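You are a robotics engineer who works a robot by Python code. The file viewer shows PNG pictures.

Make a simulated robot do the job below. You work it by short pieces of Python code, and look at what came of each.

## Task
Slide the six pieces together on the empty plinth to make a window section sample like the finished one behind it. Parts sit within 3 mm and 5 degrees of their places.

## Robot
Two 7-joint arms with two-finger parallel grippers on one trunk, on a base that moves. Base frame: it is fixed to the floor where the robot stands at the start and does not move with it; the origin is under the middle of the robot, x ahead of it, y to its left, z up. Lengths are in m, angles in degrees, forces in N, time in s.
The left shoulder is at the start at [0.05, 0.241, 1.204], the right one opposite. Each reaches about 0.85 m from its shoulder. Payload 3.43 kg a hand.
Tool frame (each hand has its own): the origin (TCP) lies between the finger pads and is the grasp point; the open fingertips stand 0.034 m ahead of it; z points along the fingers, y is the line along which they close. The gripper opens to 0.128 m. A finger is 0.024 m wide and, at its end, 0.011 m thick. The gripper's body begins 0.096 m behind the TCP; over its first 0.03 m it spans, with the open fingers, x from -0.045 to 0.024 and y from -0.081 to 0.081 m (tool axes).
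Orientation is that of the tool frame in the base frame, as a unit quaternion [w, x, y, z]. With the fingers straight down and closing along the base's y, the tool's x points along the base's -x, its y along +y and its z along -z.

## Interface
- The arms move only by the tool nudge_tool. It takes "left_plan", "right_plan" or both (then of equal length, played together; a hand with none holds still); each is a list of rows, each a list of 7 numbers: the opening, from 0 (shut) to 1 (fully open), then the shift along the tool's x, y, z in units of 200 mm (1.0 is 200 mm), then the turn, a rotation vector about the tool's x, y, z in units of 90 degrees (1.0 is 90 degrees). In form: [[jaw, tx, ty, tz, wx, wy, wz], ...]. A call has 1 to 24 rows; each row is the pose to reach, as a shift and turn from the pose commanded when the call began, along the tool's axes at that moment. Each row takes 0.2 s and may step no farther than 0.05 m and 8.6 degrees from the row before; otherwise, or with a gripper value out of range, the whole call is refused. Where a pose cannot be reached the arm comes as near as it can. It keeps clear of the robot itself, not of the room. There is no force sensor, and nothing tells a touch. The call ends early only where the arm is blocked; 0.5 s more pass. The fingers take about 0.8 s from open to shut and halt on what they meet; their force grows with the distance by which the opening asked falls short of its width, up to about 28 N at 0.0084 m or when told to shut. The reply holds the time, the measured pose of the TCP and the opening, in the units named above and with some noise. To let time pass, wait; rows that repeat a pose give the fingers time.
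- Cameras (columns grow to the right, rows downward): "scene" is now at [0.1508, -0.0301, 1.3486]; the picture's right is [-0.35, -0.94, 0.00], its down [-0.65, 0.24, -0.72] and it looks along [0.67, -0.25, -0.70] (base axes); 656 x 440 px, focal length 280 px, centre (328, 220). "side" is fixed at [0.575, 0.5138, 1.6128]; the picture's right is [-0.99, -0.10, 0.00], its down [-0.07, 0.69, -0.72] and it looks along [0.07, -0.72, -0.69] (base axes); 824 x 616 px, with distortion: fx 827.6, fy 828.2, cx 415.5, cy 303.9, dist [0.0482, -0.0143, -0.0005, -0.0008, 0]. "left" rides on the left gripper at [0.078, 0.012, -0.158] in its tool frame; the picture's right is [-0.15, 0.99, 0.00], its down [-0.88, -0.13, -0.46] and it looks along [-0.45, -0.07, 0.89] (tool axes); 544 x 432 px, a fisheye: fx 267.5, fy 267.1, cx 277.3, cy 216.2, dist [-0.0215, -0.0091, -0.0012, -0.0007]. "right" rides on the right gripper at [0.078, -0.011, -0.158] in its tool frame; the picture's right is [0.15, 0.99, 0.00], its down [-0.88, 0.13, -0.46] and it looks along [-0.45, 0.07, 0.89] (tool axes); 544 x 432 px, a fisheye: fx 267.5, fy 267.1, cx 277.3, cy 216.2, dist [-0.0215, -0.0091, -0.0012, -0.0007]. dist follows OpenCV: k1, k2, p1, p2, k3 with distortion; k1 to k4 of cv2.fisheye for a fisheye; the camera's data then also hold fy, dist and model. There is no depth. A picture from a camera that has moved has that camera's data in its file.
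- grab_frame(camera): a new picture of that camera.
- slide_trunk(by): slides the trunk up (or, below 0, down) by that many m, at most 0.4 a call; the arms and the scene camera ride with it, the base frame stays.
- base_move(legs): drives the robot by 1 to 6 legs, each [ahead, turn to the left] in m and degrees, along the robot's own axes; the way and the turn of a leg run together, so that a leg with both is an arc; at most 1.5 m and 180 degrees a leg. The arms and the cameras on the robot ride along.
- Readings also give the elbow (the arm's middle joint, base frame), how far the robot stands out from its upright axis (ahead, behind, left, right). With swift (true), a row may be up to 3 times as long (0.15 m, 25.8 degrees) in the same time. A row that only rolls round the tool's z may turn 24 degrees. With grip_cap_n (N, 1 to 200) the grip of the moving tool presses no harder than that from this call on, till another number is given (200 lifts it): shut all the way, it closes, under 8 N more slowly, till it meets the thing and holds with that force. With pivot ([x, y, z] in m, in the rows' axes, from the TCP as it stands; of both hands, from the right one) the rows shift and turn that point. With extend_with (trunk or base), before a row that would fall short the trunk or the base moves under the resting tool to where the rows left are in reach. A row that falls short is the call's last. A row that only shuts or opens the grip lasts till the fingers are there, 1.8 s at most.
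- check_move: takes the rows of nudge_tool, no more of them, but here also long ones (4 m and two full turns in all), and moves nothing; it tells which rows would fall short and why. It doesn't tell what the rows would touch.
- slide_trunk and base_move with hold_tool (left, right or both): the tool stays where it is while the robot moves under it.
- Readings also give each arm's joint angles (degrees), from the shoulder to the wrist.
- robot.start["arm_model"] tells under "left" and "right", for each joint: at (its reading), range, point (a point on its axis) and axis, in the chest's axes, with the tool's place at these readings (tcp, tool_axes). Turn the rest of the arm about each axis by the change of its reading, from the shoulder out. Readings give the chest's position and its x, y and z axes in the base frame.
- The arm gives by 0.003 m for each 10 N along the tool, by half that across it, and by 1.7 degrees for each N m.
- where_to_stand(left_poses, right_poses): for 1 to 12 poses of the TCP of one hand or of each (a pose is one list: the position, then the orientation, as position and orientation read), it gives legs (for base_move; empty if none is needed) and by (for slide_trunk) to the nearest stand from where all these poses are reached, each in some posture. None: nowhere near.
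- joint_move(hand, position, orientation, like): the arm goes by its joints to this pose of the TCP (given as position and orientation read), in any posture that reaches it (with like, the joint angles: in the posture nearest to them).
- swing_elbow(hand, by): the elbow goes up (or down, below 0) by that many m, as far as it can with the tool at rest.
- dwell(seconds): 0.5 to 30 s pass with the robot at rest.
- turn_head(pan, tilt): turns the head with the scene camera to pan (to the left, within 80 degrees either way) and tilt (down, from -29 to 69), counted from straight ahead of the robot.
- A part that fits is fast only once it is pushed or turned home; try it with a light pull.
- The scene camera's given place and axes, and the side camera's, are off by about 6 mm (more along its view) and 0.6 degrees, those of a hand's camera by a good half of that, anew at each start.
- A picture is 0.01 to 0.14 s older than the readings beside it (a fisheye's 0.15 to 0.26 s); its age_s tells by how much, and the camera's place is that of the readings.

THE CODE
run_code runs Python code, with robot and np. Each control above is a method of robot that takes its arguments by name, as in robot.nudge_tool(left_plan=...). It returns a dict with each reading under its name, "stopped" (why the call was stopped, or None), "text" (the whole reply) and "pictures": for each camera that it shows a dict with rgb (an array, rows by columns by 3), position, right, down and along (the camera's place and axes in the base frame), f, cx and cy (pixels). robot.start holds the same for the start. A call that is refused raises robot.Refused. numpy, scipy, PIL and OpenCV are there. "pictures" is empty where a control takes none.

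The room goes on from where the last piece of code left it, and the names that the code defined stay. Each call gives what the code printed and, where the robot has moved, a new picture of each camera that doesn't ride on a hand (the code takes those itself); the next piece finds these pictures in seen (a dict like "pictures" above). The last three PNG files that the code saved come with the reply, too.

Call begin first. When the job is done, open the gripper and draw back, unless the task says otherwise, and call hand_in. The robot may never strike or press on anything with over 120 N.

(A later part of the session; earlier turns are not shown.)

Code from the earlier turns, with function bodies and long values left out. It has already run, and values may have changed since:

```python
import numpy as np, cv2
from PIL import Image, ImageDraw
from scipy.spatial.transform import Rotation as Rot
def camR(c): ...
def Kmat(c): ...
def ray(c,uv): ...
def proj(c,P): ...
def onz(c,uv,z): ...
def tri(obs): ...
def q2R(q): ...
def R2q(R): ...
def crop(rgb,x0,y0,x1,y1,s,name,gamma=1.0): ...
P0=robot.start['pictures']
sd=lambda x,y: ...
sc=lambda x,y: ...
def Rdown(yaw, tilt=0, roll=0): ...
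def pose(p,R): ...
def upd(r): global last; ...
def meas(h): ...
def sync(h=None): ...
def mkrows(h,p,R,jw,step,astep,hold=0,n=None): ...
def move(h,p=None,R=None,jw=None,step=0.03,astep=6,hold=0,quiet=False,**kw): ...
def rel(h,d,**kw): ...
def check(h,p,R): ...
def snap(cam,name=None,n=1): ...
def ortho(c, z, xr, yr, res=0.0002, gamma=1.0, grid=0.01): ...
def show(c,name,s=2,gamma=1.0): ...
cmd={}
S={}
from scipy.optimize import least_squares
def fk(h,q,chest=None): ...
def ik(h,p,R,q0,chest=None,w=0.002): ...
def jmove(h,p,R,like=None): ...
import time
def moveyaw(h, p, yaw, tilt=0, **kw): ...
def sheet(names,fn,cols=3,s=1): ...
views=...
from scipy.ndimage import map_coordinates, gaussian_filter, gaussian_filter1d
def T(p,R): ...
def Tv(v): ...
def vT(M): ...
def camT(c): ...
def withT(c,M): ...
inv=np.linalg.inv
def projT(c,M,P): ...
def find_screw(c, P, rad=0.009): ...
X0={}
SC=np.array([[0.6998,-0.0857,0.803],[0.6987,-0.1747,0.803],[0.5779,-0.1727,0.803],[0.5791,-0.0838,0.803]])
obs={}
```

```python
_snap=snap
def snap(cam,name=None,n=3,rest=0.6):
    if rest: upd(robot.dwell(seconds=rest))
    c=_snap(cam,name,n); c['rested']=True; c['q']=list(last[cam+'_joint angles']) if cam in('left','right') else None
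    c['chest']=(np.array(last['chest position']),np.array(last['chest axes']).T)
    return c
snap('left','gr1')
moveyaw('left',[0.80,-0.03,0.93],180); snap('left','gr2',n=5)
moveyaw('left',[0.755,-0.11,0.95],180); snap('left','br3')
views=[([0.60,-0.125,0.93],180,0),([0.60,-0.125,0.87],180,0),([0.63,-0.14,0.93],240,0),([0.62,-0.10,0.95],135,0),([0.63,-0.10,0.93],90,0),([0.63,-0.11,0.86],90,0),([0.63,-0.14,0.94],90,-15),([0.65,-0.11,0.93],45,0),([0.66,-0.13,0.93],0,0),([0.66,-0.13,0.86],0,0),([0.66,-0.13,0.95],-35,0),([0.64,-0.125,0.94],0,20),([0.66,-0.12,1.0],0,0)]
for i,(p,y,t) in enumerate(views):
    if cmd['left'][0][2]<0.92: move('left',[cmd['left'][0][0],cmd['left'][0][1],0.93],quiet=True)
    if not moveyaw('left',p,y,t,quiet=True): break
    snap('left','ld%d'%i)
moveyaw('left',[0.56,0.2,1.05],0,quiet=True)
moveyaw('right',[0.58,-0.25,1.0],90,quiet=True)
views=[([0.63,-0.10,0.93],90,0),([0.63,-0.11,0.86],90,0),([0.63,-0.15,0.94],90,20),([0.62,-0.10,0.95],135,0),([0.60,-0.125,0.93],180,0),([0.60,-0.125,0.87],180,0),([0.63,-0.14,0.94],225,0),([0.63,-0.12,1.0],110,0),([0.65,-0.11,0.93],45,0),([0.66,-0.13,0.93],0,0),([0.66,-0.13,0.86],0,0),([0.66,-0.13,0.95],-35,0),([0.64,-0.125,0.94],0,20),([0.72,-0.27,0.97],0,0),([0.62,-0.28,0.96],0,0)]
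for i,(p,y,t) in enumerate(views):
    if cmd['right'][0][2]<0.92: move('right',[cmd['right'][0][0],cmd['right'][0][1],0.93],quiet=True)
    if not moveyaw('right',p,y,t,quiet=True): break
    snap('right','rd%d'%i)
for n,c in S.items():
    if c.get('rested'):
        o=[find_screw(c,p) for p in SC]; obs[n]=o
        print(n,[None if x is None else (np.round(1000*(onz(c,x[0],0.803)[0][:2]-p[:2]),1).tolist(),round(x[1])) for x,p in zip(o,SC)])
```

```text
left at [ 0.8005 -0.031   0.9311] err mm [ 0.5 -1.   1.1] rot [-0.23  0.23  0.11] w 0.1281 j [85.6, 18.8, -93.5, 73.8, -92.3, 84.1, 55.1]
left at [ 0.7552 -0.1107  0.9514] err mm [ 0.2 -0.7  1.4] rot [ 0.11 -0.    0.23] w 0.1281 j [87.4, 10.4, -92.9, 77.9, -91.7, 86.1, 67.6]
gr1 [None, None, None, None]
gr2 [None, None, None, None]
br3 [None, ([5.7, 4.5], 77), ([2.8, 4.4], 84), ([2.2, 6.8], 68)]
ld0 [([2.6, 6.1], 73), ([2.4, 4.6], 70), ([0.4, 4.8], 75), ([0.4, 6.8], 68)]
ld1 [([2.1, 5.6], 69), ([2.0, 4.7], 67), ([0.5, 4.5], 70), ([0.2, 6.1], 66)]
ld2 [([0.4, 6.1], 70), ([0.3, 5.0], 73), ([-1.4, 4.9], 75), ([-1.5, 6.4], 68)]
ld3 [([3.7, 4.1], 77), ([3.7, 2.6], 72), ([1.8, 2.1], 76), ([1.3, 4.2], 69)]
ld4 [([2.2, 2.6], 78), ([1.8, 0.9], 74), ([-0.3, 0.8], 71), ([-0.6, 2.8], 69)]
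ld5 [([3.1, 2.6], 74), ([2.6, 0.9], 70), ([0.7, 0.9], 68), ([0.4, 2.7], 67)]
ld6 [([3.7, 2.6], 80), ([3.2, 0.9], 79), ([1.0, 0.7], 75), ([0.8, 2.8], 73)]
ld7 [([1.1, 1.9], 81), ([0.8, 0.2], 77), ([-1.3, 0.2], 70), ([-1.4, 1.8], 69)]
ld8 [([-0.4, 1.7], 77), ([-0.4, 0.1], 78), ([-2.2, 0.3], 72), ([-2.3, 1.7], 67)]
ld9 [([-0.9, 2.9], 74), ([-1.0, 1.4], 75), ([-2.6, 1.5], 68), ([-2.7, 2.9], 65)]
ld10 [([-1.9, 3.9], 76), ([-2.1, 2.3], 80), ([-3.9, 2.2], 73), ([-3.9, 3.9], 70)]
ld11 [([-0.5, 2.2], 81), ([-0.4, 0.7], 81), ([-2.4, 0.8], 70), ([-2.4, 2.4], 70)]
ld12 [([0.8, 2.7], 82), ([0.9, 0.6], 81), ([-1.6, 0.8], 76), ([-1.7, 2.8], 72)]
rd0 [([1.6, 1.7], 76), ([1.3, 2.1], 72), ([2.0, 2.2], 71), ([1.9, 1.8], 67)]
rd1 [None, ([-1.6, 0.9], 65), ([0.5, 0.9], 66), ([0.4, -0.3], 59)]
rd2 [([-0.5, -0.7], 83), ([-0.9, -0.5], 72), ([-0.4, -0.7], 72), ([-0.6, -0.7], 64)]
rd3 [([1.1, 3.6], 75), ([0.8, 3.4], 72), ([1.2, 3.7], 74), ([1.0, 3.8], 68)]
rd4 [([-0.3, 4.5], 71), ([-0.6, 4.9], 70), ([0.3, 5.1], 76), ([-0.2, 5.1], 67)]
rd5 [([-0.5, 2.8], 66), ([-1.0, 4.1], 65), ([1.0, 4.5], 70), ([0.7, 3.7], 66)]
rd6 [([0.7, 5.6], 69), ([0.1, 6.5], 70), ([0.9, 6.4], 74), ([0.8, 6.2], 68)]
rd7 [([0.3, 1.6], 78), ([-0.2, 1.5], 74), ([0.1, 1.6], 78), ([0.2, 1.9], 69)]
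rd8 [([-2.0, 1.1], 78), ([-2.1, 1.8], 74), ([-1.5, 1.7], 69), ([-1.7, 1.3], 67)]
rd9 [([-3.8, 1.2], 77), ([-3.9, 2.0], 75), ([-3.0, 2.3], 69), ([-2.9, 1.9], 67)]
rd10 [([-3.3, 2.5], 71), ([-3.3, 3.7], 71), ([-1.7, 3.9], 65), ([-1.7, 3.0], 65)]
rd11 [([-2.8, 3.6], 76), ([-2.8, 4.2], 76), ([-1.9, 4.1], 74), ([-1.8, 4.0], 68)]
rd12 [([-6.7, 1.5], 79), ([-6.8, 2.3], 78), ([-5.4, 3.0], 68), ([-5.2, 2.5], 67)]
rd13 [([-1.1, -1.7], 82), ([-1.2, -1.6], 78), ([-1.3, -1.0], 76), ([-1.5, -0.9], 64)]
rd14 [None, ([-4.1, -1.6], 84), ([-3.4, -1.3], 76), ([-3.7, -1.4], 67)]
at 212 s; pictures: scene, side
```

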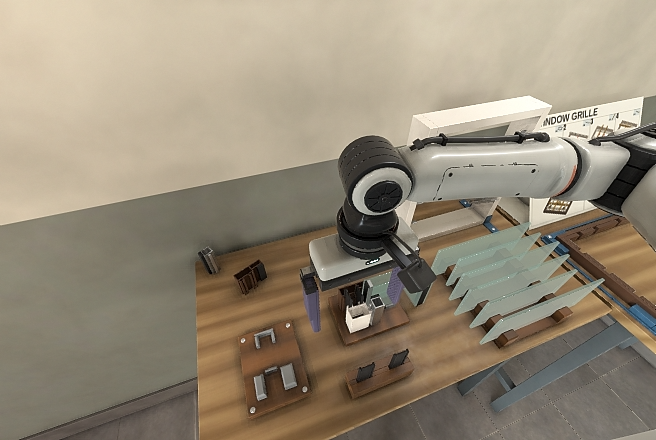

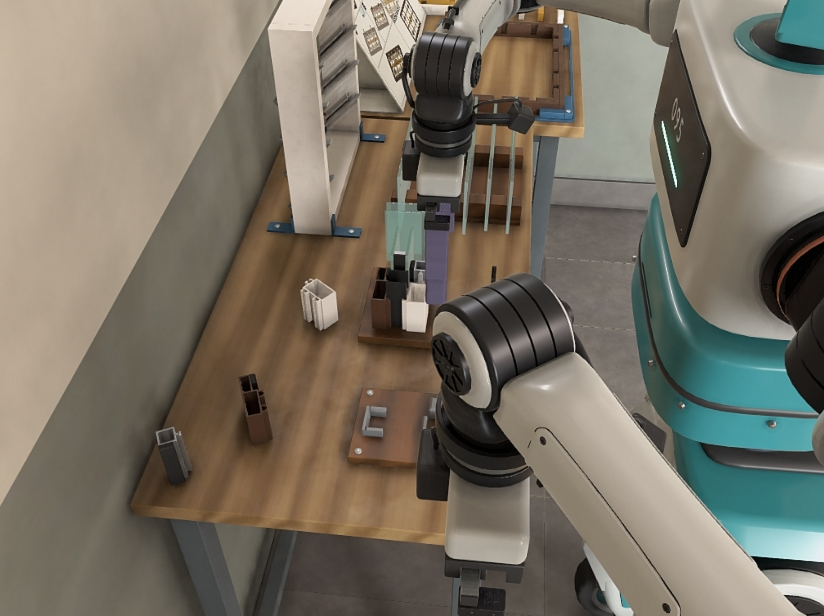

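```python
names=[n for n,c in S.items() if c.get('rested') and sum(o is not None for o in obs[n])>=3]
def src(c,kind):
    h=c['cam']
    if kind=='meas': return T(*c['tool'][h])
    if kind=='cmd': return T(*c['cmd'][h])
    if kind=='cam': return camT(c)@inv(X0[h])
    if kind=='fk': return T(*fk(h,c['q'],c['chest'])[:2])
    if kind=='avg':
        A=src(c,'cmd'); return A@Tv(np.mean([vT(inv(A)@src(c,k)) for k in('meas','cam')],0))
sol={}
for kind in('meas','cam','fk','cmd','avg'):
    A={n:src(S[n],kind) for n in names}
    def f(x,pr=False):
        X={'left':X0['left']@Tv(x[:6]),'right':X0['right']@Tv(x[6:12])}; P=SC+x[12:24].reshape(4,3); off={'left':x[24:27],'right':x[27:30]}
        r=[]
        for n in names:
            c=S[n]; h=c['cam']; M=A[n].copy()
            if kind=='cmd': M[:3,3]+=off[h]
            uv=projT(c,M@X[h],P)
            e=np.array([uv[i]-o[0] for i,o in enumerate(obs[n]) if o is not None]); r.append(e.ravel())
            if pr: print(n,np.round(e.mean(0),2),end='; ')
        return np.r_[np.concatenate(r),x[24:30]*100]
    s=least_squares(f,np.zeros(30),loss='soft_l1',x_scale=0.001); sol[kind]=s.x
    print(kind,'rms px',np.sqrt(np.mean(s.fun**2)).round(3),'L',np.round(s.x[:3]*1000,1),np.round(np.degrees(s.x[3:6]),2),'R',np.round(s.x[6:9]*1000,1),np.round(np.degrees(s.x[9:12]),2),'off',np.round(s.x[24:]*1000,1))
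    print((SC+s.x[12:24].reshape(4,3)).round(4).tolist())
    if kind=='cmd': f(s.x,True); print()
```

```text
meas rms px 0.506 L [-1.   2.3  2.5] [0.58 0.52 0.05] R [-5.8 -1.7 -3.9] [-0.64  1.08  0.18] off [0. 0. 0. 0. 0. 0.]
[[0.7016, -0.0803, 0.7964], [0.7006, -0.1722, 0.7958], [0.5761, -0.1706, 0.7962], [0.5769, -0.0785, 0.7964]]
cam rms px 0.617 L [ 1.5 -0.1  0.9] [-0.04  0.1   0.1 ] R [-1.3  0.6 -4.7] [-0.36  0.27  0.15] off [0. 0. 0. 0. 0. 0.]
[[0.7013, -0.0812, 0.7991], [0.7001, -0.1727, 0.7981], [0.5757, -0.1705, 0.7982], [0.5769, -0.0787, 0.7987]]
fk rms px 0.519 L [ 0.7 -0.2  3.3] [0.2  0.17 0.53] R [-3.  -0.1 -1.6] [-0.14  0.45  0.38] off [0. 0. 0. 0. 0. 0.]
[[0.7016, -0.0814, 0.7955], [0.6999, -0.1729, 0.7951], [0.5758, -0.1701, 0.7956], [0.5774, -0.0785, 0.7957]]
cmd rms px 0.489 L [ 1.4 -3.   3.1] [-0.26  0.06  0.02] R [-4.1  0.7 -3.6] [-0.17  0.65  0.26] off [-0.2 -0.6  0.9  0.2  0.6 -0.9]
[[0.7012, -0.0802, 0.7951], [0.6998, -0.1719, 0.7946], [0.5757, -0.1696, 0.7948], [0.5768, -0.0779, 0.7952]]
br3 [ 0.33 -0.76]; ld0 [-0.79  0.48]; ld1 [ 0.19 -0.16]; ld2 [ 0.01 -0.28]; ld3 [-0.13 -0.27]; ld4 [ 0.36 -0.27]; ld5 [-0.23 -0.33]; ld6 [0.13 0.49]; ld7 [0.74 0.13]; ld8 [0.14 0.04]; ld9 [-0.05 -0.11]; ld10 [-0.88  0.72]; ld11 [0.04 0.35]; ld12 [ 0.06 -0.16]; rd0 [0.52 1.45]; rd1 [0.42 0.98]; rd2 [-0.73 -0.33]; rd3 [ 0.07 -0.32]; rd4 [ 0.37 -0.26]; rd5 [-0.05  0.03]; rd6 [0.01 0.21]; rd7 [-0.6  -0.21]; rd8 [ 0.37 -0.6 ]; rd9 [-0.    0.17]; rd10 [-0.52 -0.68]; rd11 [ 0.72 -0.5 ]; rd12 [-0.8   0.07]; rd13 [-0.18  0.46]; rd14 [0.31 0.58]; 
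avg rms px 0.4 L [0.2 1.1 1.9] [0.29 0.31 0.09] R [-3.5 -0.8 -4.1] [-0.51  0.67  0.17] off [0. 0. 0. 0. 0. 0.]
[[0.7014, -0.0808, 0.7975], [0.7003, -0.1725, 0.7967], [0.5759, -0.1706, 0.797], [0.5769, -0.0786, 0.7973]]
at 212 s; pictures: none, as the robot has not moved
```

```python
x=sol['avg']; XC={'left':X0['left']@Tv(x[:6]),'right':X0['right']@Tv(x[6:12])}; SC2=SC+x[12:24].reshape(4,3)
def cam0(c): return src(c,'avg')@XC[c['cam']]
ortho(withT(S['rd14'],cam0(S['rd14'])),0.795,(0.49,0.78),(-0.46,0.04),res=0.0003,grid=0.02).save('a.png')
ortho(withT(S['rd13'],cam0(S['rd13'])),0.795,(0.49,0.78),(-0.46,0.04),res=0.0003,grid=0.02).save('b.png')
a=ortho(withT(S['ld9'],cam0(S['ld9'])),0.795,(0.555,0.725),(-0.195,-0.055),res=0.0002)
b=ortho(withT(S['rd5'],cam0(S['rd5'])),0.795,(0.555,0.725),(-0.195,-0.055),res=0.0002)
def hcat(ims,fn):
    W=sum(i.width for i in ims); H=max(i.height for i in ims); o=Image.new('RGB',(W,H)); x=0
    for i in ims: o.paste(i,(x,0)); x+=i.width
    if fn: o.save(fn)
    return o
hcat([a,b],'c.png'); print(cam0(S['rd14'])[:3,3],cam0(S['rd13'])[:3,3],cam0(S['ld9'])[:3,3],cam0(S['rd5'])[:3,3])
```

```text
[ 0.5412 -0.2947  1.1219] [ 0.6405 -0.2851  1.1308] [ 0.5829 -0.1193  1.0184] [ 0.6801 -0.1092  1.0318]
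at 212 s; pictures: a.png, b.png, c.png
```

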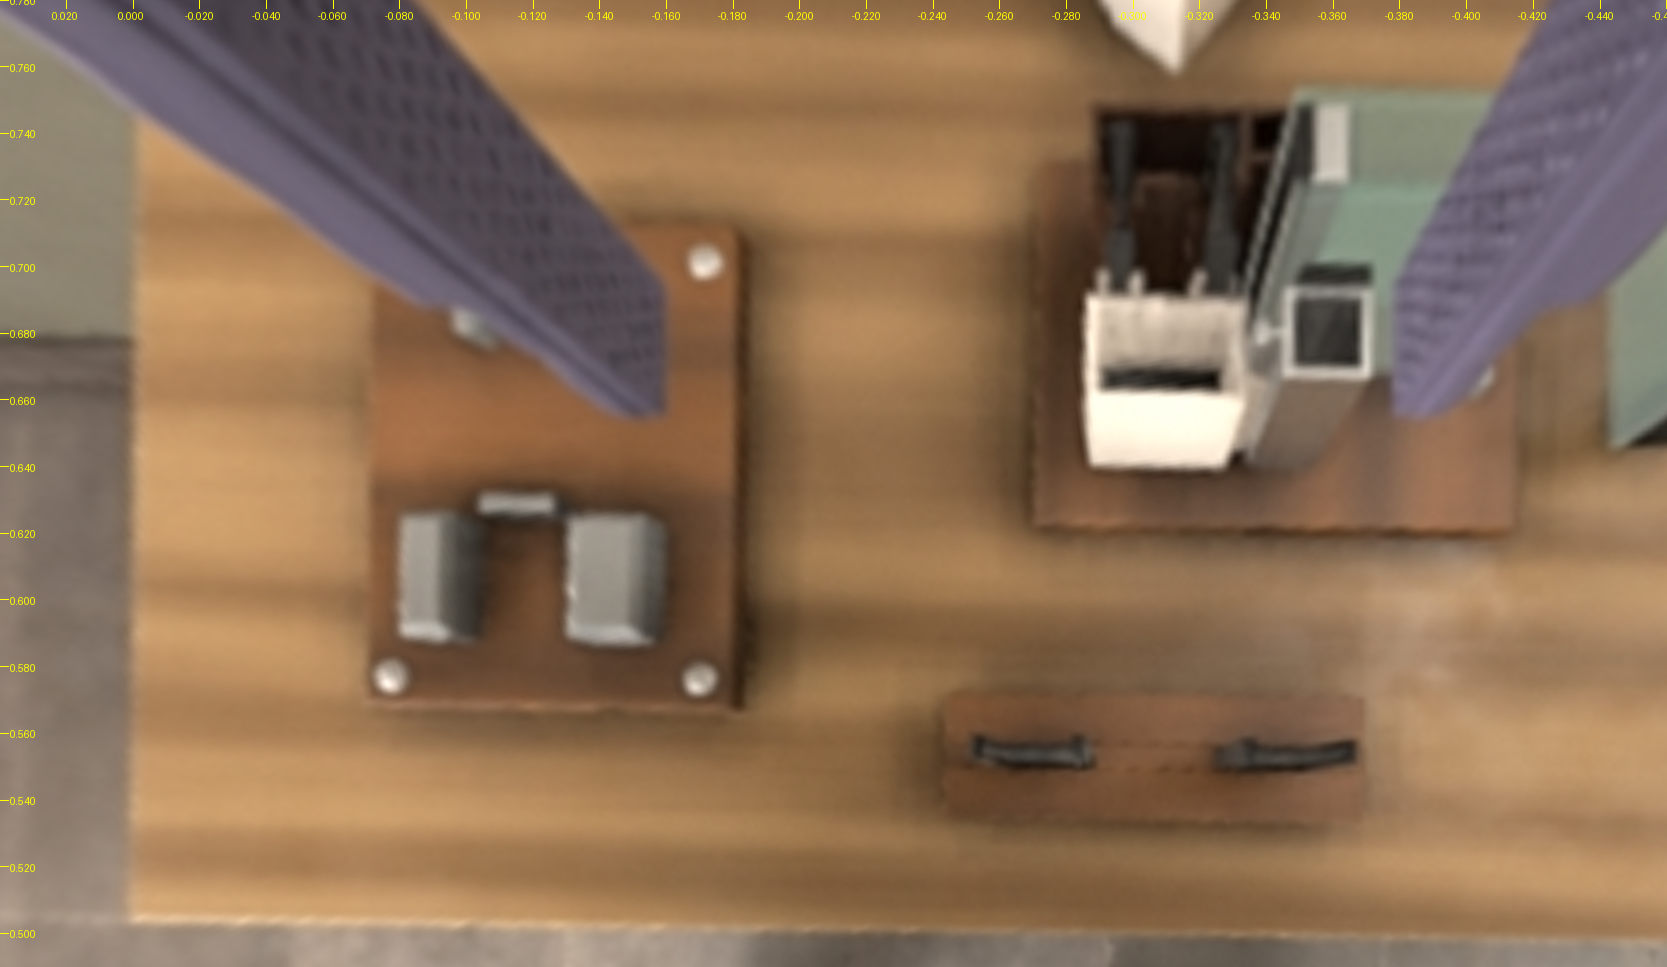

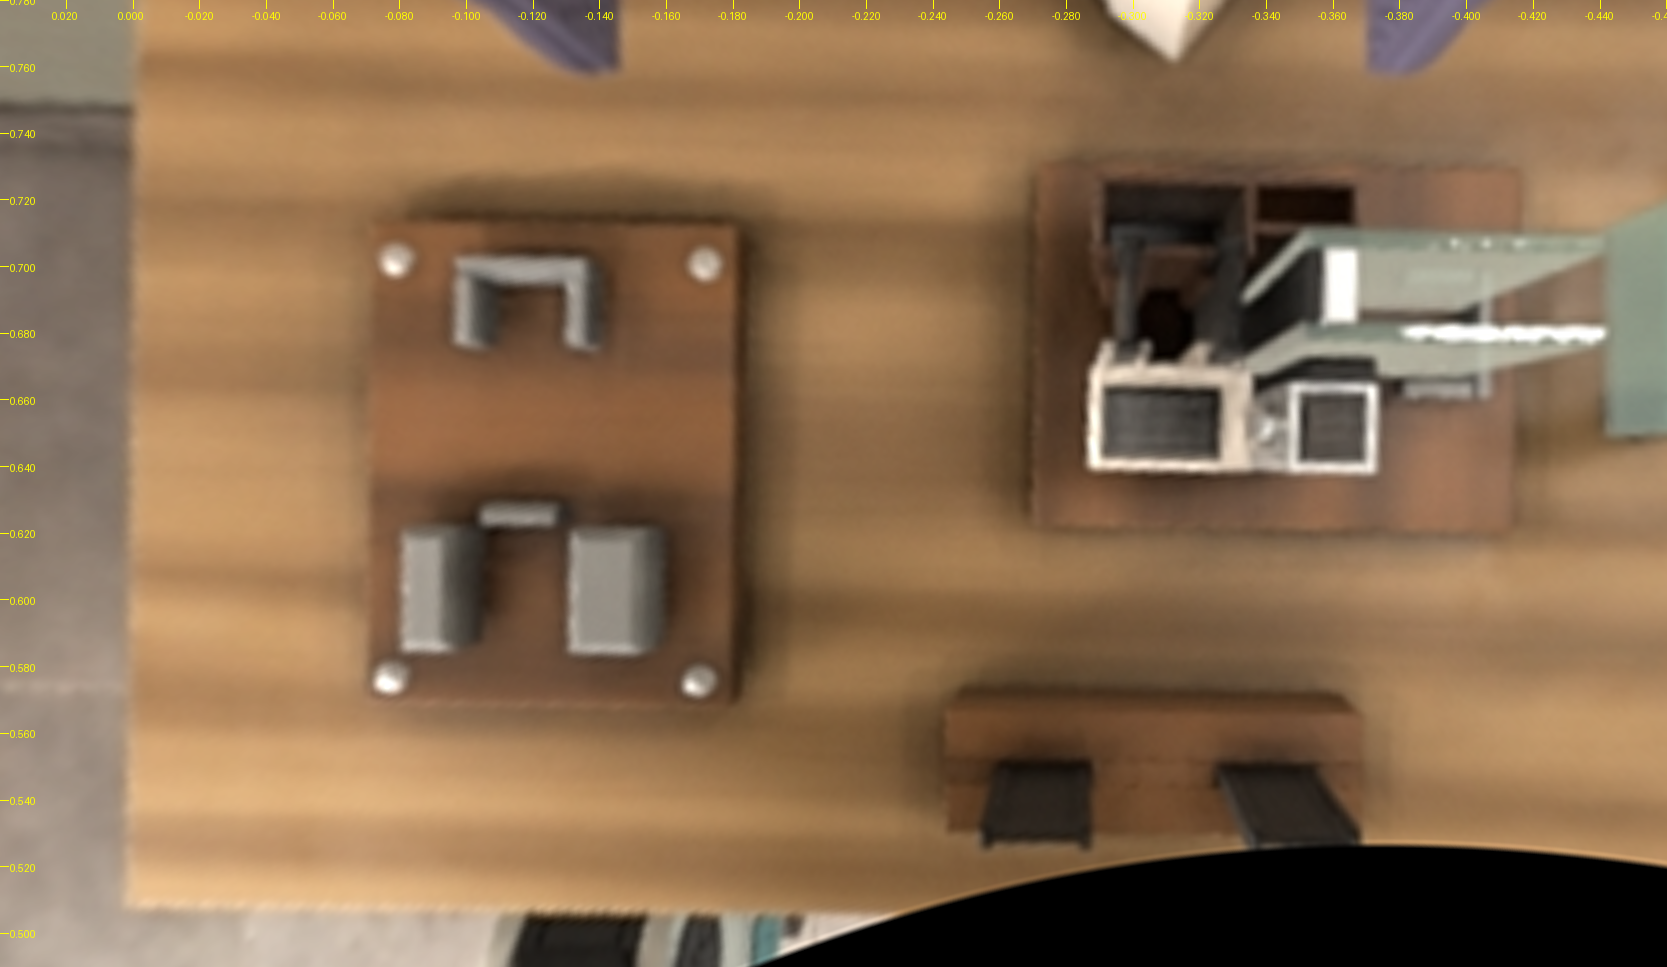

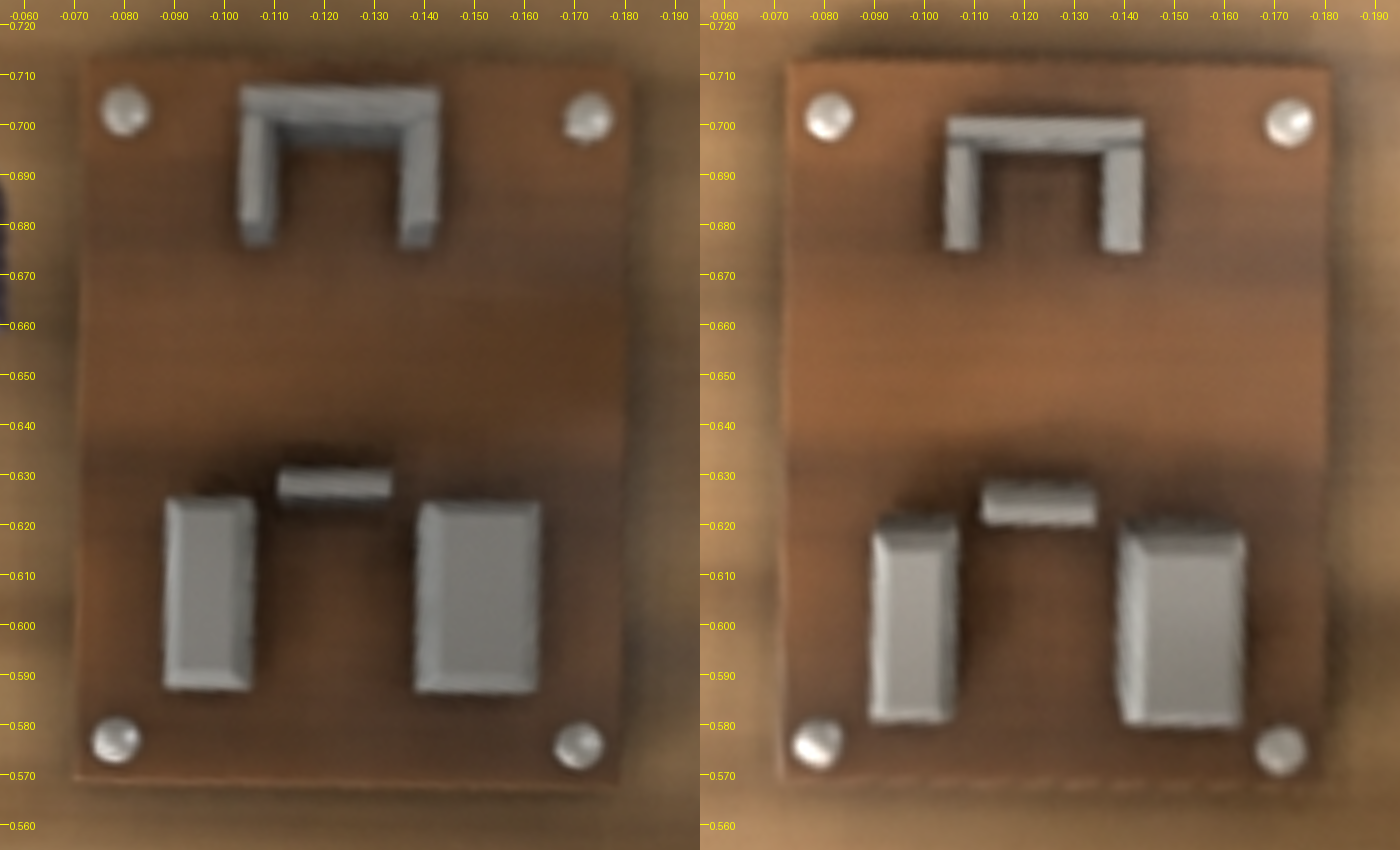

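```python
open('lib5.py','w').write('''
EDG=np.array([(0,1),(1,2),(2,3),(3,0),(4,5),(5,6),(6,7),(7,4),(0,4),(1,5),(2,6),(3,7)])
FAC=np.array([(0,3,2,1),(4,5,6,7),(0,1,5,4),(1,2,6,5),(2,3,7,6),(3,0,4,7)])
def F2(x,y,z,yaw):
    a=np.radians(yaw); c,s=np.cos(a),np.sin(a)
    return np.array([[c,-s,0,x],[s,c,0,y],[0,0,1,z],[0,0,0,1.]])
def box(F,x0,x1,y0,y1,z0,z1,obj,col=None,ins=(0,0,0,0),use=True):
    # mm in frame F (F in m)
    a,b,c,d=ins
    P=np.array([(x0,y0,z0),(x1,y0,z0),(x1,y1,z0),(x0,y1,z0),(x0+a,y0+c,z1),(x1-b,y0+c,z1),(x1-b,y1-d,z1),(x0+a,y1-d,z1)])*1e-3
    return dict(P=P@F[:3,:3].T+F[:3,3],obj=obj,col=col or obj,use=use)
def planes(sol):
    C=np.array([s['P'] for s in sol]); q=C[:,FAC]
    N=np.cross(q[:,:,2]-q[:,:,0],q[:,:,3]-q[:,:,1]); N/=np.linalg.norm(N,axis=2,keepdims=True)+1e-20
    D=(N*q.mean(2)).sum(2); sg=np.sign(D-(N*C.mean(1)[:,None]).sum(2)); return N*sg[...,None],D*sg
def blocked(o,P,N,D,eps=0.0003,ret=False):
    d=P-o; L=np.linalg.norm(d,axis=1); d=d/L[:,None]; out=np.zeros(len(P),bool)
    for n,dd in zip(N,D):
        den=d@n.T; num=(dd-2e-5)-n@o
        with np.errstate(divide='ignore',invalid='ignore'): t=num/den
        tin=np.where(den<0,t,-np.inf).max(1); tout=np.where(den>0,t,np.inf).min(1)
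        out|=(tin<tout)&(tin<L-eps)&(tout>0)
    return out
def inside(P,N,D):
    idx=np.full(len(P),-1)
    for k,(n,dd) in enumerate(zip(N,D)):
        idx[((P@n.T-dd)<0).all(1)]=k
    return idx
def gripper_solids(Tt,w):
    h=w*500; out=[]
    for s in(1,-1):
        out.append(box(Tt,-14,14,min(s*(h-1.5),s*(h+14)),max(s*(h-1.5),s*(h+14)),-10,36.5,'grip',use=False))
        out.append(box(Tt,-17,17,min(s*(h-1.5),s*(h+20)),max(s*(h-1.5),s*(h+20)),-100,5,'grip',use=False))
    out.append(box(Tt,-50,24,-90,90,-130,-88,'grip',use=False))
    return out
def edge_samples(sol,spacing=0.002,N=None,D=None,maxn=120):
    if N is None: N,D=planes(sol)
    rows=[]
    for k,s in enumerate(sol):
        if not s['use']: continue
        for e,(a,b) in enumerate(EDG):
            L=np.linalg.norm(s['P'][a]-s['P'][b]); n=min(maxn,int(L/spacing))
            if n<1: n=1
            for t in (np.arange(n)+0.5)/n: rows.append((k,a,b,t))
    rows=np.array(rows); k,a,b=rows[:,:3].astype(int).T; t=rows[:,3]
    C=np.array([s['P'] for s in sol]); P=C[k,a]*(1-t)[:,None]+C[k,b]*t[:,None]; d=C[k,b]-C[k,a]; d/=np.linalg.norm(d,axis=1)[:,None]
    u=np.cross(d,np.array([0.31,0.52,0.79])); u/=np.linalg.norm(u,axis=1)[:,None]; v=np.cross(d,u)
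    cols={c:i for i,c in enumerate(sorted({s['col'] for s in sol}))}; ci=np.array([cols[s['col']] for s in sol]+[-1])
    K=24; lab=[]
    for j in range(K):
        an=2*np.pi*(j+0.37)/K; lab.append(ci[inside(P+1e-4*(np.cos(an)*u+np.sin(an)*v),N,D)])
    lab=np.array(lab).T; occ=(lab>=0); no=occ.sum(1)
    bd=np.where(occ&(~np.roll(occ,1,1)|~np.roll(occ,-1,1)),lab,-1)
    diff=(np.where(bd>=0,bd,999).min(1)!=bd.max(1))
    ok=(no>0)&(no<K)&((no!=K//2)|diff)
    return dict(k=k[ok],a=a[ok],b=b[ok],t=t[ok])
def spts(C,E): return C[E['k'],E['a']]*(1-E['t'])[:,None]+C[E['k'],E['b']]*E['t'][:,None]
def sub(E,m): return {k:v[m] for k,v in E.items()}
def gproj(c,M,P):
    return projT(c,M,P) if c.get('model')=='fisheye' else proj(withT(c,M),P)
def visible(c,M,sol,E,extra=()):
    N,D=planes(list(sol)+list(extra)); C=np.array([s['P'] for s in sol]); P=spts(C,E)
    uv=gproj(c,M,P); H,W=c['rgb'].shape[:2]
    m=(uv[:,0]>5)&(uv[:,0]<W-6)&(uv[:,1]>5)&(uv[:,1]<H-6)&(((P-M[:3,3])@M[:3,2])>0.02)
    if c.get('model')=='fisheye': m&=np.hypot(uv[:,0]-c['cx'],uv[:,1]-c['cy'])<262
    E=sub(E,m); P=P[m]; uv=uv[m]
    m=~blocked(M[:3,3],P,N,D); E=sub(E,m); P=P[m]; uv=uv[m]
    d=C[E['k'],E['b']]-C[E['k'],E['a']]; d/=np.linalg.norm(d,axis=1)[:,None]
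    tg=gproj(c,M,P+d*1e-4)-uv; ln=np.linalg.norm(tg,axis=1); tg/=ln[:,None]+1e-12
    E['uv']=uv; E['n']=np.c_[-tg[:,1],tg[:,0]]; E['len']=ln*10; return E
def measure(c,E,rng=2.5,sep=2.2,thr=3.0):
    if 'f32' not in c: c['f32']=[gaussian_filter((c['rgb'][...,i].astype(np.float32)/255)**float(GAM)*255,0.5) for i in range(3)]
    uv=E['uv']; n=E['n']; tg=np.c_[n[:,1],-n[:,0]]
    from scipy.spatial import cKDTree
    ok=E['len']>0.2
    if sep and len(uv):
        pr=cKDTree(uv).query_pairs(sep+1.5,output_type='ndarray')
        if len(pr):
            dv=uv[pr[:,1]]-uv[pr[:,0]]
            for i,j in((0,1),(1,0)):
                dn=np.abs((dv*n[pr[:,i]]).sum(1)); dt=np.abs((dv*tg[pr[:,i]]).sum(1))
                ok[pr[(dn>0.5)&(dn<sep)&(dt<1.6),i]]=False
    E=sub(E,ok); uv=uv[ok]; n=n[ok]; tg=tg[ok]
    s=np.arange(-rng-1,rng+1.01,0.25); prof=0
    for o in(-1,0,1):
        q=uv[:,None]+s[None,:,None]*n[:,None]+o*tg[:,None]
        prof=prof+np.stack([cv2.remap(ch,q[...,0].astype(np.float32),q[...,1].astype(np.float32),cv2.INTER_CUBIC) for ch in c['f32']],-1)/3 if len(uv) else np.zeros((0,len(s),3))
    g=np.linalg.norm(prof[:,4:]-prof[:,:-4],axis=2)/np.sqrt(3); ss=s[2:-2]
    pk=(g[:,1:-1]>=g[:,:-2])&(g[:,1:-1]>g[:,2:]); sc=np.where(pk,g[:,1:-1]*np.exp(-0.5*(ss[1:-1]/rng)**2),0)
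    j=sc.argmax(1)+1; i=np.arange(len(j)); y0,y1,y2=g[i,j-1],g[i,j],g[i,j+1]
    off=ss[j]+0.25*0.5*(y0-y2)/np.minimum(y0-2*y1+y2,-1e-6)
    ok=(sc.max(1)>0)&(y1>thr) if len(uv) else np.zeros(0,bool)
    E['m']=uv+off[:,None]*n; E['off']=off; E['g']=y1; E['w']=np.clip(y1/15,0.2,1)
    return sub(E,ok)
GAM=1.0
def overlay(c,M,sol,E=None,extra=(),roi=None,s=3,gamma=1.0,col=(0,255,0),r=0.6):
    if E is None: E=edge_samples(sol,0.0006,maxn=400)
    V=visible(c,M,sol,E,extra) if 'uv' not in E else E
    H,W=c['rgb'].shape[:2]; x0,y0,x1,y1=roi or (0,0,W,H)
    a=c['rgb'][y0:y1,x0:x1]
    if gamma!=1: a=(255*(a/255.)**gamma).astype(np.uint8)
    im=Image.fromarray(a).resize((int((x1-x0)*s),int((y1-y0)*s)),Image.BICUBIC); d=ImageDraw.Draw(im)
    for u,v in V['uv']:
        U,Vv=(u-x0+0.5)*s-0.5,(v-y0+0.5)*s-0.5
        if r<1: d.point((round(U),round(Vv)),fill=col)
        else: d.ellipse((U-r,Vv-r,U+r,Vv+r),fill=col)
    return im
''')
exec(open('lib5.py').read())
prm=dict(tx=505,ty=-1,tyaw=-0.75,tz=780,tl=445,
 px=640.5,py=-125.5,pyaw=-0.7,ph=15,plx=144,ply=108,
 sx=676,sy=-343,syaw=-90.7,
 rx=553,ry=-306,ryaw=-0.7,rlx=37,rly=122,rh=22,
 pgx0=-53.5,pgx1=-18.5,bpy0=19,bpy1=35,wpy0=-35,wpy1=-13,pgh=13,pgh2=18,pgi=3,
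 stx0=-17,stx1=-12,sty0=-8,sty1=13,sth=8,
 ux0=34,ux1=55,ux2=60,uy0=-16,uy1=-10,uy2=15,uy3=21,uh=8,
 s1x=61,s1y=45.5,s2x=-63.5,s2y=-46,sz=2)
def fixture(F,p,tag):
    o=[]
    for y0,y1,nm in((p['bpy0'],p['bpy1'],'bp'),(p['wpy0'],p['wpy1'],'wp')):
        o.append(box(F,p['pgx0'],p['pgx1'],y0,y1,0,p['pgh'],tag+nm,'grey')); o.append(box(F,p['pgx0'],p['pgx1'],y0,y1,p['pgh'],p['pgh2'],tag+nm,'grey',ins=(p['pgi'],)*4))
    o.append(box(F,p['stx0'],p['stx1'],p['sty0'],p['sty1'],0,p['sth'],tag+'st','grey'))
    o.append(box(F,p['ux1'],p['ux2'],p['uy0'],p['uy3'],0,p['uh'],tag+'u','grey'))
    o.append(box(F,p['ux0'],p['ux1'],p['uy0'],p['uy1'],0,p['uh'],tag+'u','grey'))
    o.append(box(F,p['ux0'],p['ux1'],p['uy2'],p['uy3'],0,p['uh'],tag+'u','grey'))
    return o
def Fpl(p): return F2(p['px']/1e3,p['py']/1e3,(p['tz']+p['ph'])/1e3,p['pyaw'])
def Fsm(p): return F2(p['sx']/1e3,p['sy']/1e3,(p['tz']+p['ph'])/1e3,p['syaw'])
def Frk(p): return F2(p['rx']/1e3,p['ry']/1e3,p['tz']/1e3,p['ryaw'])
def static(p):
    o=[box(F2(p['tx']/1e3,p['ty']/1e3,p['tz']/1e3,p['tyaw']),0,p['tl'],-860,0,-25,0,'table')]
    o.append(box(Fpl(p),-p['plx']/2,p['plx']/2,-p['ply']/2,p['ply']/2,-p['ph'],0,'plinth','wood'))
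    o.append(box(Fsm(p),-p['plx']/2,p['plx']/2,-p['ply']/2,p['ply']/2,-p['ph'],0,'splinth','wood'))
    o.append(box(Frk(p),-p['rlx']/2,p['rlx']/2,-p['rly']/2,p['rly']/2,0,p['rh'],'rack','wood'))
    return o+fixture(Fpl(p),p,'')
def screws(p):
    P=np.array([(p['s1x'],p['s1y'],p['sz']),(p['s1x'],p['s2y'],p['sz']),(p['s2x'],p['s2y'],p['sz']),(p['s2x'],p['s1y'],p['sz'])])/1e3
    F=Fpl(p); return P@F[:3,:3].T+F[:3,3]
def occl0(p):
    F=Fsm(p); I=np.eye(4)
    return [box(F,-58,12,-42,42,0,72,'o',use=False),box(F,-14,60,-14,20,0,100,'o',use=False),box(Frk(p),-5,5,-55,55,0,92,'o',use=False),
      box(I,760,820,-345,-285,780,842,'o',use=False),box(I,810,865,-160,-85,780,842,'o',use=False),box(I,885,930,-60,-10,780,860,'o',use=False),box(I,640,730,-500,-445,780,880,'o',use=False),
      box(I,500,960,-900,-520,780,930,'o',use=False),box(I,790,880,-900,-500,780,1130,'o',use=False)]
sol0=static(prm); E0=edge_samples(sol0,0.0015,maxn=200); print(len(E0['k']))
ims=[]
for n in('rd13','ld1'):
    c=S[n]; M=cam0(c); ims.append(overlay(c,M,sol0,E0,occl0(prm)+gripper_solids(M@inv(XC[c['cam']]),0.128),roi=(0,0,544,320),s=3,r=1))
ims[0].save('a.png'); ims[1].save('b.png')
```

```text
4522
at 212 s; pictures: a.png, b.png
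```

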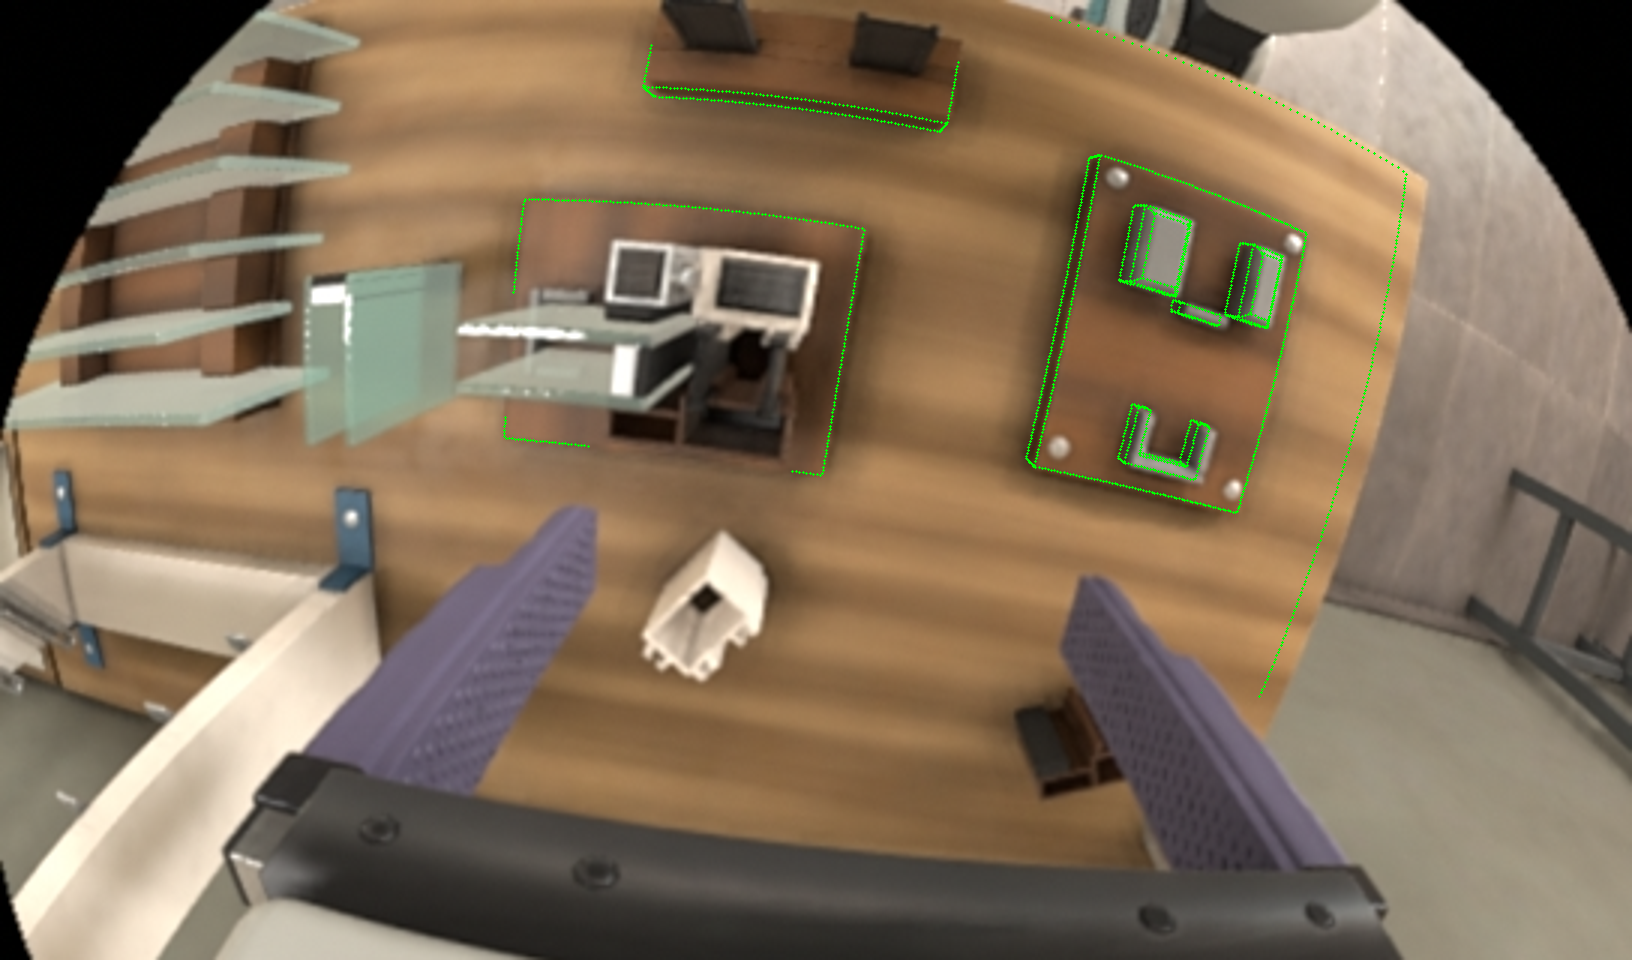

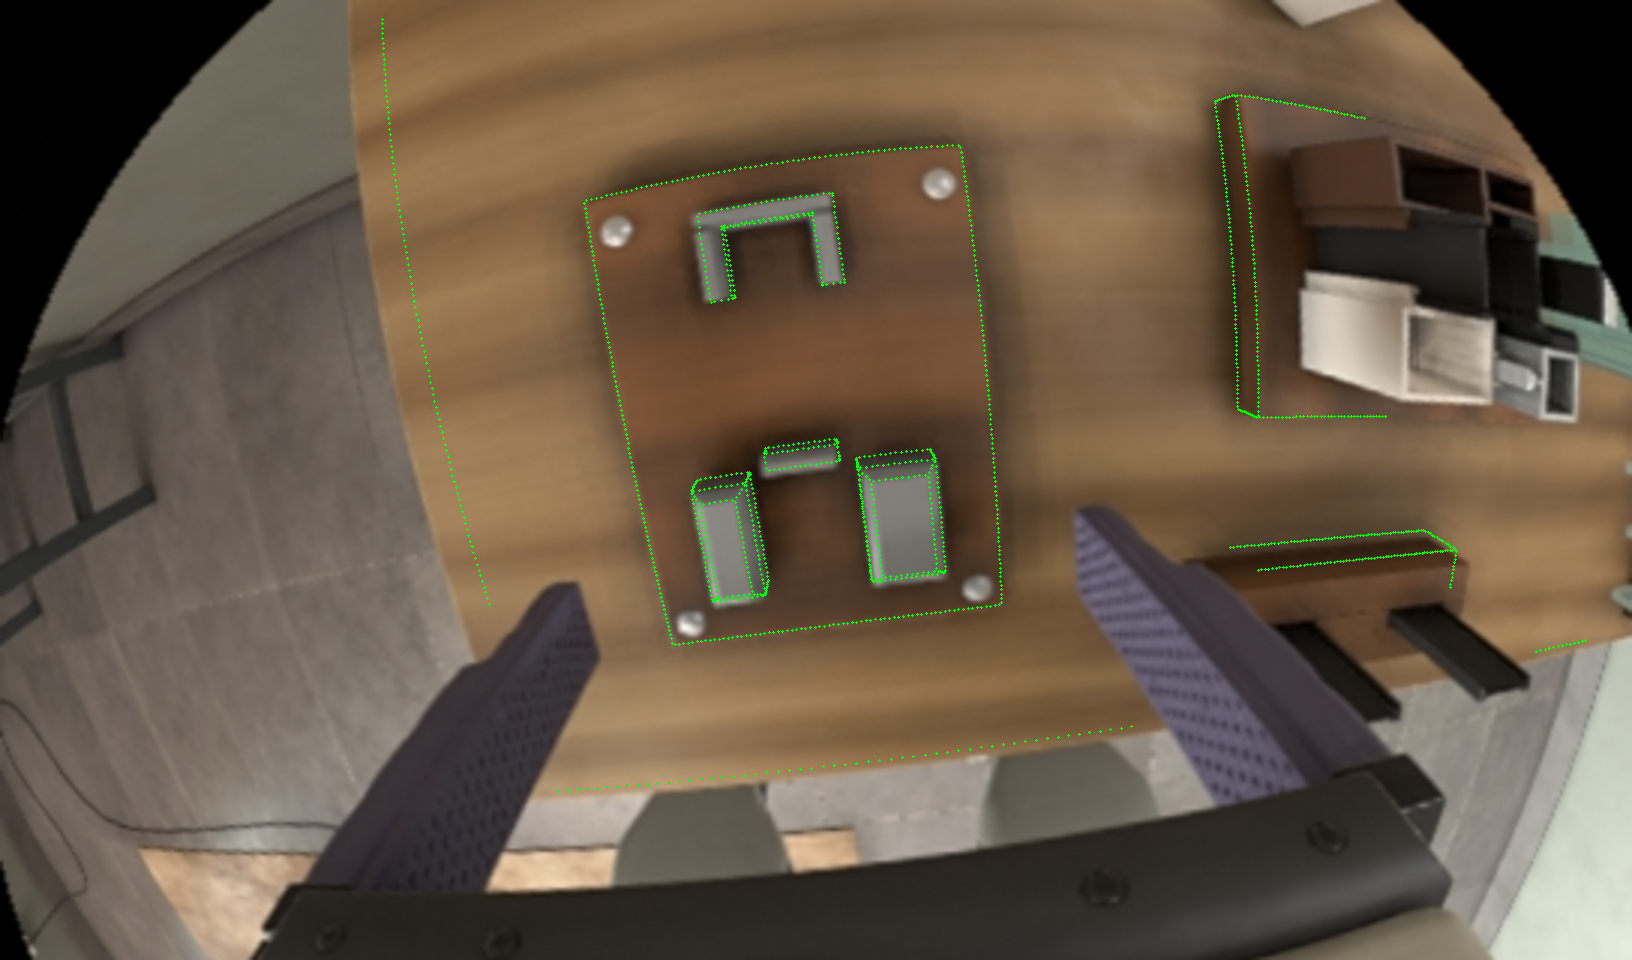

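```python
open('lib6.py','w').write('''
def jac_proj(c,M,P):
    uv=gproj(c,M,P); J=np.stack([(gproj(c,M,P+1e-5*np.eye(3)[i])-uv)/1e-5 for i in range(3)],2); return uv,J
def BA(names,prm,free,build,occl,Ms,XC,rngs=(4,3,2,1.5,1.5),fitX=False,fitV=True,usescrew=True,spacing=0.0015,sig=0.35,prior=None,sep=2.2,verbose=True,ret=False,psig=3.0,vsig=(0.7,0.13),thr=3.0):
    prm=dict(prm); p0=dict(prm); nf=len(free); nv=len(names); hs=['left','right']
    for rng in rngs:
        sol=build(prm); E0=edge_samples(sol,spacing,maxn=200); oc=occl(prm); ME={}
        for n in names:
            c=S[n]; M=Ms[n]; ex=list(oc)
            if c['cam'] in hs: ex+=gripper_solids(M@inv(XC[c['cam']]),c['width'][c['cam']])
            for h in hs:
                if h!=c['cam']: ex+=gripper_solids(T(*c['tool'][h]),c['width'][h])
            ME[n]=measure(c,visible(c,M,sol,E0,ex),rng=rng,sep=sep,thr=thr)
        for it in range(3):
            C=np.array([s['P'] for s in build(prm)]); sc=screws(prm); dC=[]; dS=[]
            for k in free:
                q=dict(prm); q[k]+=0.01; dC.append((np.array([s['P'] for s in build(q)])-C)/0.01); dS.append((screws(q)-sc)/0.01)
            NT=nf+12+6*nv; H=np.zeros((NT,NT)); g=np.zeros(NT); rms={}
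            for vi,n in enumerate(names):
                c=S[n]; M=Ms[n]; E=ME[n]; P=spts(C,E); nn=E['n']; m=E['m']; w=E['w']*0.5
                dP=np.array([spts(d,E) for d in dC]).reshape(nf,len(P),3)
                if usescrew and n in obs:
                    for i,o in enumerate(obs[n]):
                        if o is None: continue
                        P=np.r_[P,[sc[i]]*2]; nn=np.r_[nn,np.eye(2)]; m=np.r_[m,[o[0]]*2]; w=np.r_[w,[1.5,1.5]]
                        dP=np.concatenate([dP,np.array([[d[i]]*2 for d in dS]).reshape(nf,2,3)],1)
                ix=np.r_[np.arange(nf),nf+12+6*vi+np.arange(6)]
                if len(P):
                    uv,J=jac_proj(c,M,P); r=((uv-m)*nn).sum(1); a=(J*nn[:,:,None]).sum(1)
                    ac=a@M[:3,:3]; q=(P-M[:3,3])@M[:3,:3]
                    Jv=np.c_[-ac*1e-3,np.cross(ac,q)*np.pi/180]*(1 if fitV else 0)
                    Jf=(dP*a[None]).sum(2).T; JJ=np.c_[Jf,Jv]
                    s=max(sig,rng/5); ww=w**2/sig**2/(1+(r/s)**2)
                    H[np.ix_(ix,ix)]+=JJ.T@(JJ*ww[:,None]); g[ix]+=JJ.T@(ww*r); rms[n]=(len(r),round(float(1.48*np.median(np.abs(r))),2)); E['r']=r[:len(E['k'])]
                iv=ix[nf:]
                if not fitV: H[iv,iv]+=1; continue
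                if c['cam'] in hs:
                    h=c['cam']; A=prior[n] if prior and n in prior else src(c,'avg'); U=np.r_[[1e-3]*3,[np.pi/180]*3]
                    st=np.r_[[vsig[0]]*3,[vsig[1]]*3] if c.get('rested') else np.r_[[5]*3,[2]*3]
                    f=lambda dv,dx: vT(inv(A)@M@Tv(dv*U)@inv(XC[h]@Tv(dx*U)))/U/st
                    z=np.zeros(6); r0=f(z,z); I=np.eye(6)*1e-3
                    Jv=np.array([(f(d,z)-r0)/1e-3 for d in I]).T; Jx=np.array([(f(z,d)-r0)/1e-3 for d in I]).T*(1 if fitX else 0)
                    ii=np.r_[iv,nf+6*hs.index(h)+np.arange(6)]; JJ=np.c_[Jv,Jx]
                    H[np.ix_(ii,ii)]+=JJ.T@JJ; g[ii]+=JJ.T@r0
                else: H[iv,iv]+=np.r_[[1/25]*3,[1.]*3]
            for i,k in enumerate(free): H[i,i]+=1/psig**2; g[i]+=(prm[k]-p0[k])/psig**2
            ii=nf+np.arange(12); H[ii,ii]+=0.01
            d=-np.linalg.solve(H,g); U=np.r_[[1e-3]*3,[np.pi/180]*3]
            for i,k in enumerate(free): prm[k]+=d[i]
            if fitX:
                for j,h in enumerate(hs): XC[h]=XC[h]@Tv(d[nf+6*j:nf+6*j+6]*U)
            if fitV:
                for vi,n in enumerate(names): Ms[n]=Ms[n]@Tv(d[nf+12+6*vi:nf+18+6*vi]*U)
    sd=np.sqrt(np.diag(np.linalg.inv(H)))
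    if verbose:
        print(' '.join('%s=%.2f(%.2f)'%(k,prm[k],sd[i]) for i,k in enumerate(free))); print(rms)
        if fitX: print('X sd',np.round(sd[nf:nf+12],2))
    return (prm,ME) if ret else prm
''')
exec(open('lib6.py').read())
prm.update(ty=10,tx=502,rh=30,uh=12,sth=12,pgh=14,pgh2=20)
Ms={n:cam0(c) for n,c in S.items()}
rn=[n for n,c in S.items() if c.get('rested')]
t0=time.time()
free=[k for k in prm if k not in('tl',)]
prm=BA(rn,prm,free,static,occl0,Ms,XC,rngs=(4,3,2,1.5,1.5),fitX=True)
print(time.time()-t0)
for h in XC: 
    v=vT(inv(X0[h])@XC[h]); print(h,np.round(v[:3]*1000,2),np.round(np.degrees(v[3:]),2),XC[h][:3,3])
def ov(n,sol,roi=None,s=3,extra=(),**kw):
    c=S[n]; M=Ms[n]; ex=list(extra)+(gripper_solids(M@inv(XC[c['cam']]),c['width'][c['cam']]) if c['cam'] in XC else [])
    return overlay(c,M,sol,None,ex,roi=roi,s=s,**kw)
ov('rd13',static(prm),(0,0,544,320),3,occl0(prm)).save('a.png')
hcat([ov('ld1',static(prm),(190,40,340,220),5),ov('rd1',static(prm),(195,80,375,230),5)],'b.png')
```

```text
tx=504.91(0.31) ty=11.18(0.31) tyaw=-0.83(0.11) tz=783.08(1.08) px=641.39(0.14) py=-126.29(0.14) pyaw=-0.93(0.11) ph=12.75(0.10) plx=141.11(0.08) ply=107.16(0.07) sx=675.30(0.42) sy=-340.49(0.18) syaw=-91.02(0.12) rx=553.12(0.36) ry=-303.92(0.26) ryaw=-0.87(0.11) rlx=34.98(0.08) rly=117.83(0.17) rh=29.06(0.13) pgx0=-53.61(0.06) pgx1=-18.72(0.06) bpy0=19.31(0.05) bpy1=34.62(0.07) wpy0=-33.84(0.06) wpy1=-12.88(0.06) pgh=15.38(0.12) pgh2=20.02(0.13) pgi=2.17(0.04) stx0=-17.65(0.06) stx1=-12.93(0.08) sty0=-6.67(0.15) sty1=14.28(0.14) sth=12.56(0.23) ux0=33.70(0.12) ux1=53.42(0.07) ux2=58.52(0.06) uy0=-14.66(0.05) uy1=-8.81(0.07) uy2=17.07(0.09) uy3=22.08(0.06) uh=12.37(0.12) s1x=59.04(0.06) s1y=45.76(0.06) s2x=-64.01(0.06) s2y=-44.96(0.05) sz=1.85(0.13)
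{'gr1': (626, 0.27), 'gr2': (611, 0.26), 'br3': (883, 0.33), 'ld0': (1012, 0.29), 'ld1': (1132, 0.36), 'ld2': (937, 0.33), 'ld3': (1045, 0.26), 'ld4': (995, 0.3), 'ld5': (842, 0.29), 'ld6': (1067, 0.3), 'ld7': (806, 0.29), 'ld8': (863, 0.3), 'ld9': (849, 0.35), 'ld10': (843, 0.36), 'ld11': (1199, 0.33), 'ld12': (895, 0.39), 'rd0': (1011, 0.28), 'rd1': (852, 0.36), 'rd2': (1061, 0.3), 'rd3': (1124, 0.3), 'rd4': (975, 0.3), 'rd5': (1091, 0.37), 'rd6': (1085, 0.3), 'rd7': (1124, 0.32), 'rd8': (936, 0.29), 'rd9': (884, 0.33), 'rd10': (1089, 0.34), 'rd11': (919, 0.35), 'rd12': (1278, 0.31), 'rd13': (1238, 0.34), 'rd14': (1068, 0.28)}
X sd [0.27 0.56 0.97 0.04 0.06 0.1  0.27 0.6  0.94 0.04 0.06 0.1 ]
18.54088592529297
left [1.81 0.12 4.93] [ 0.18 -0.03  0.16] [ 0.075   0.0129 -0.1539]
right [-2.26 -0.56 -1.49] [-0.35  0.44  0.2 ] [ 0.0785 -0.0137 -0.159 ]
at 212 s; pictures: a.png, b.png
```

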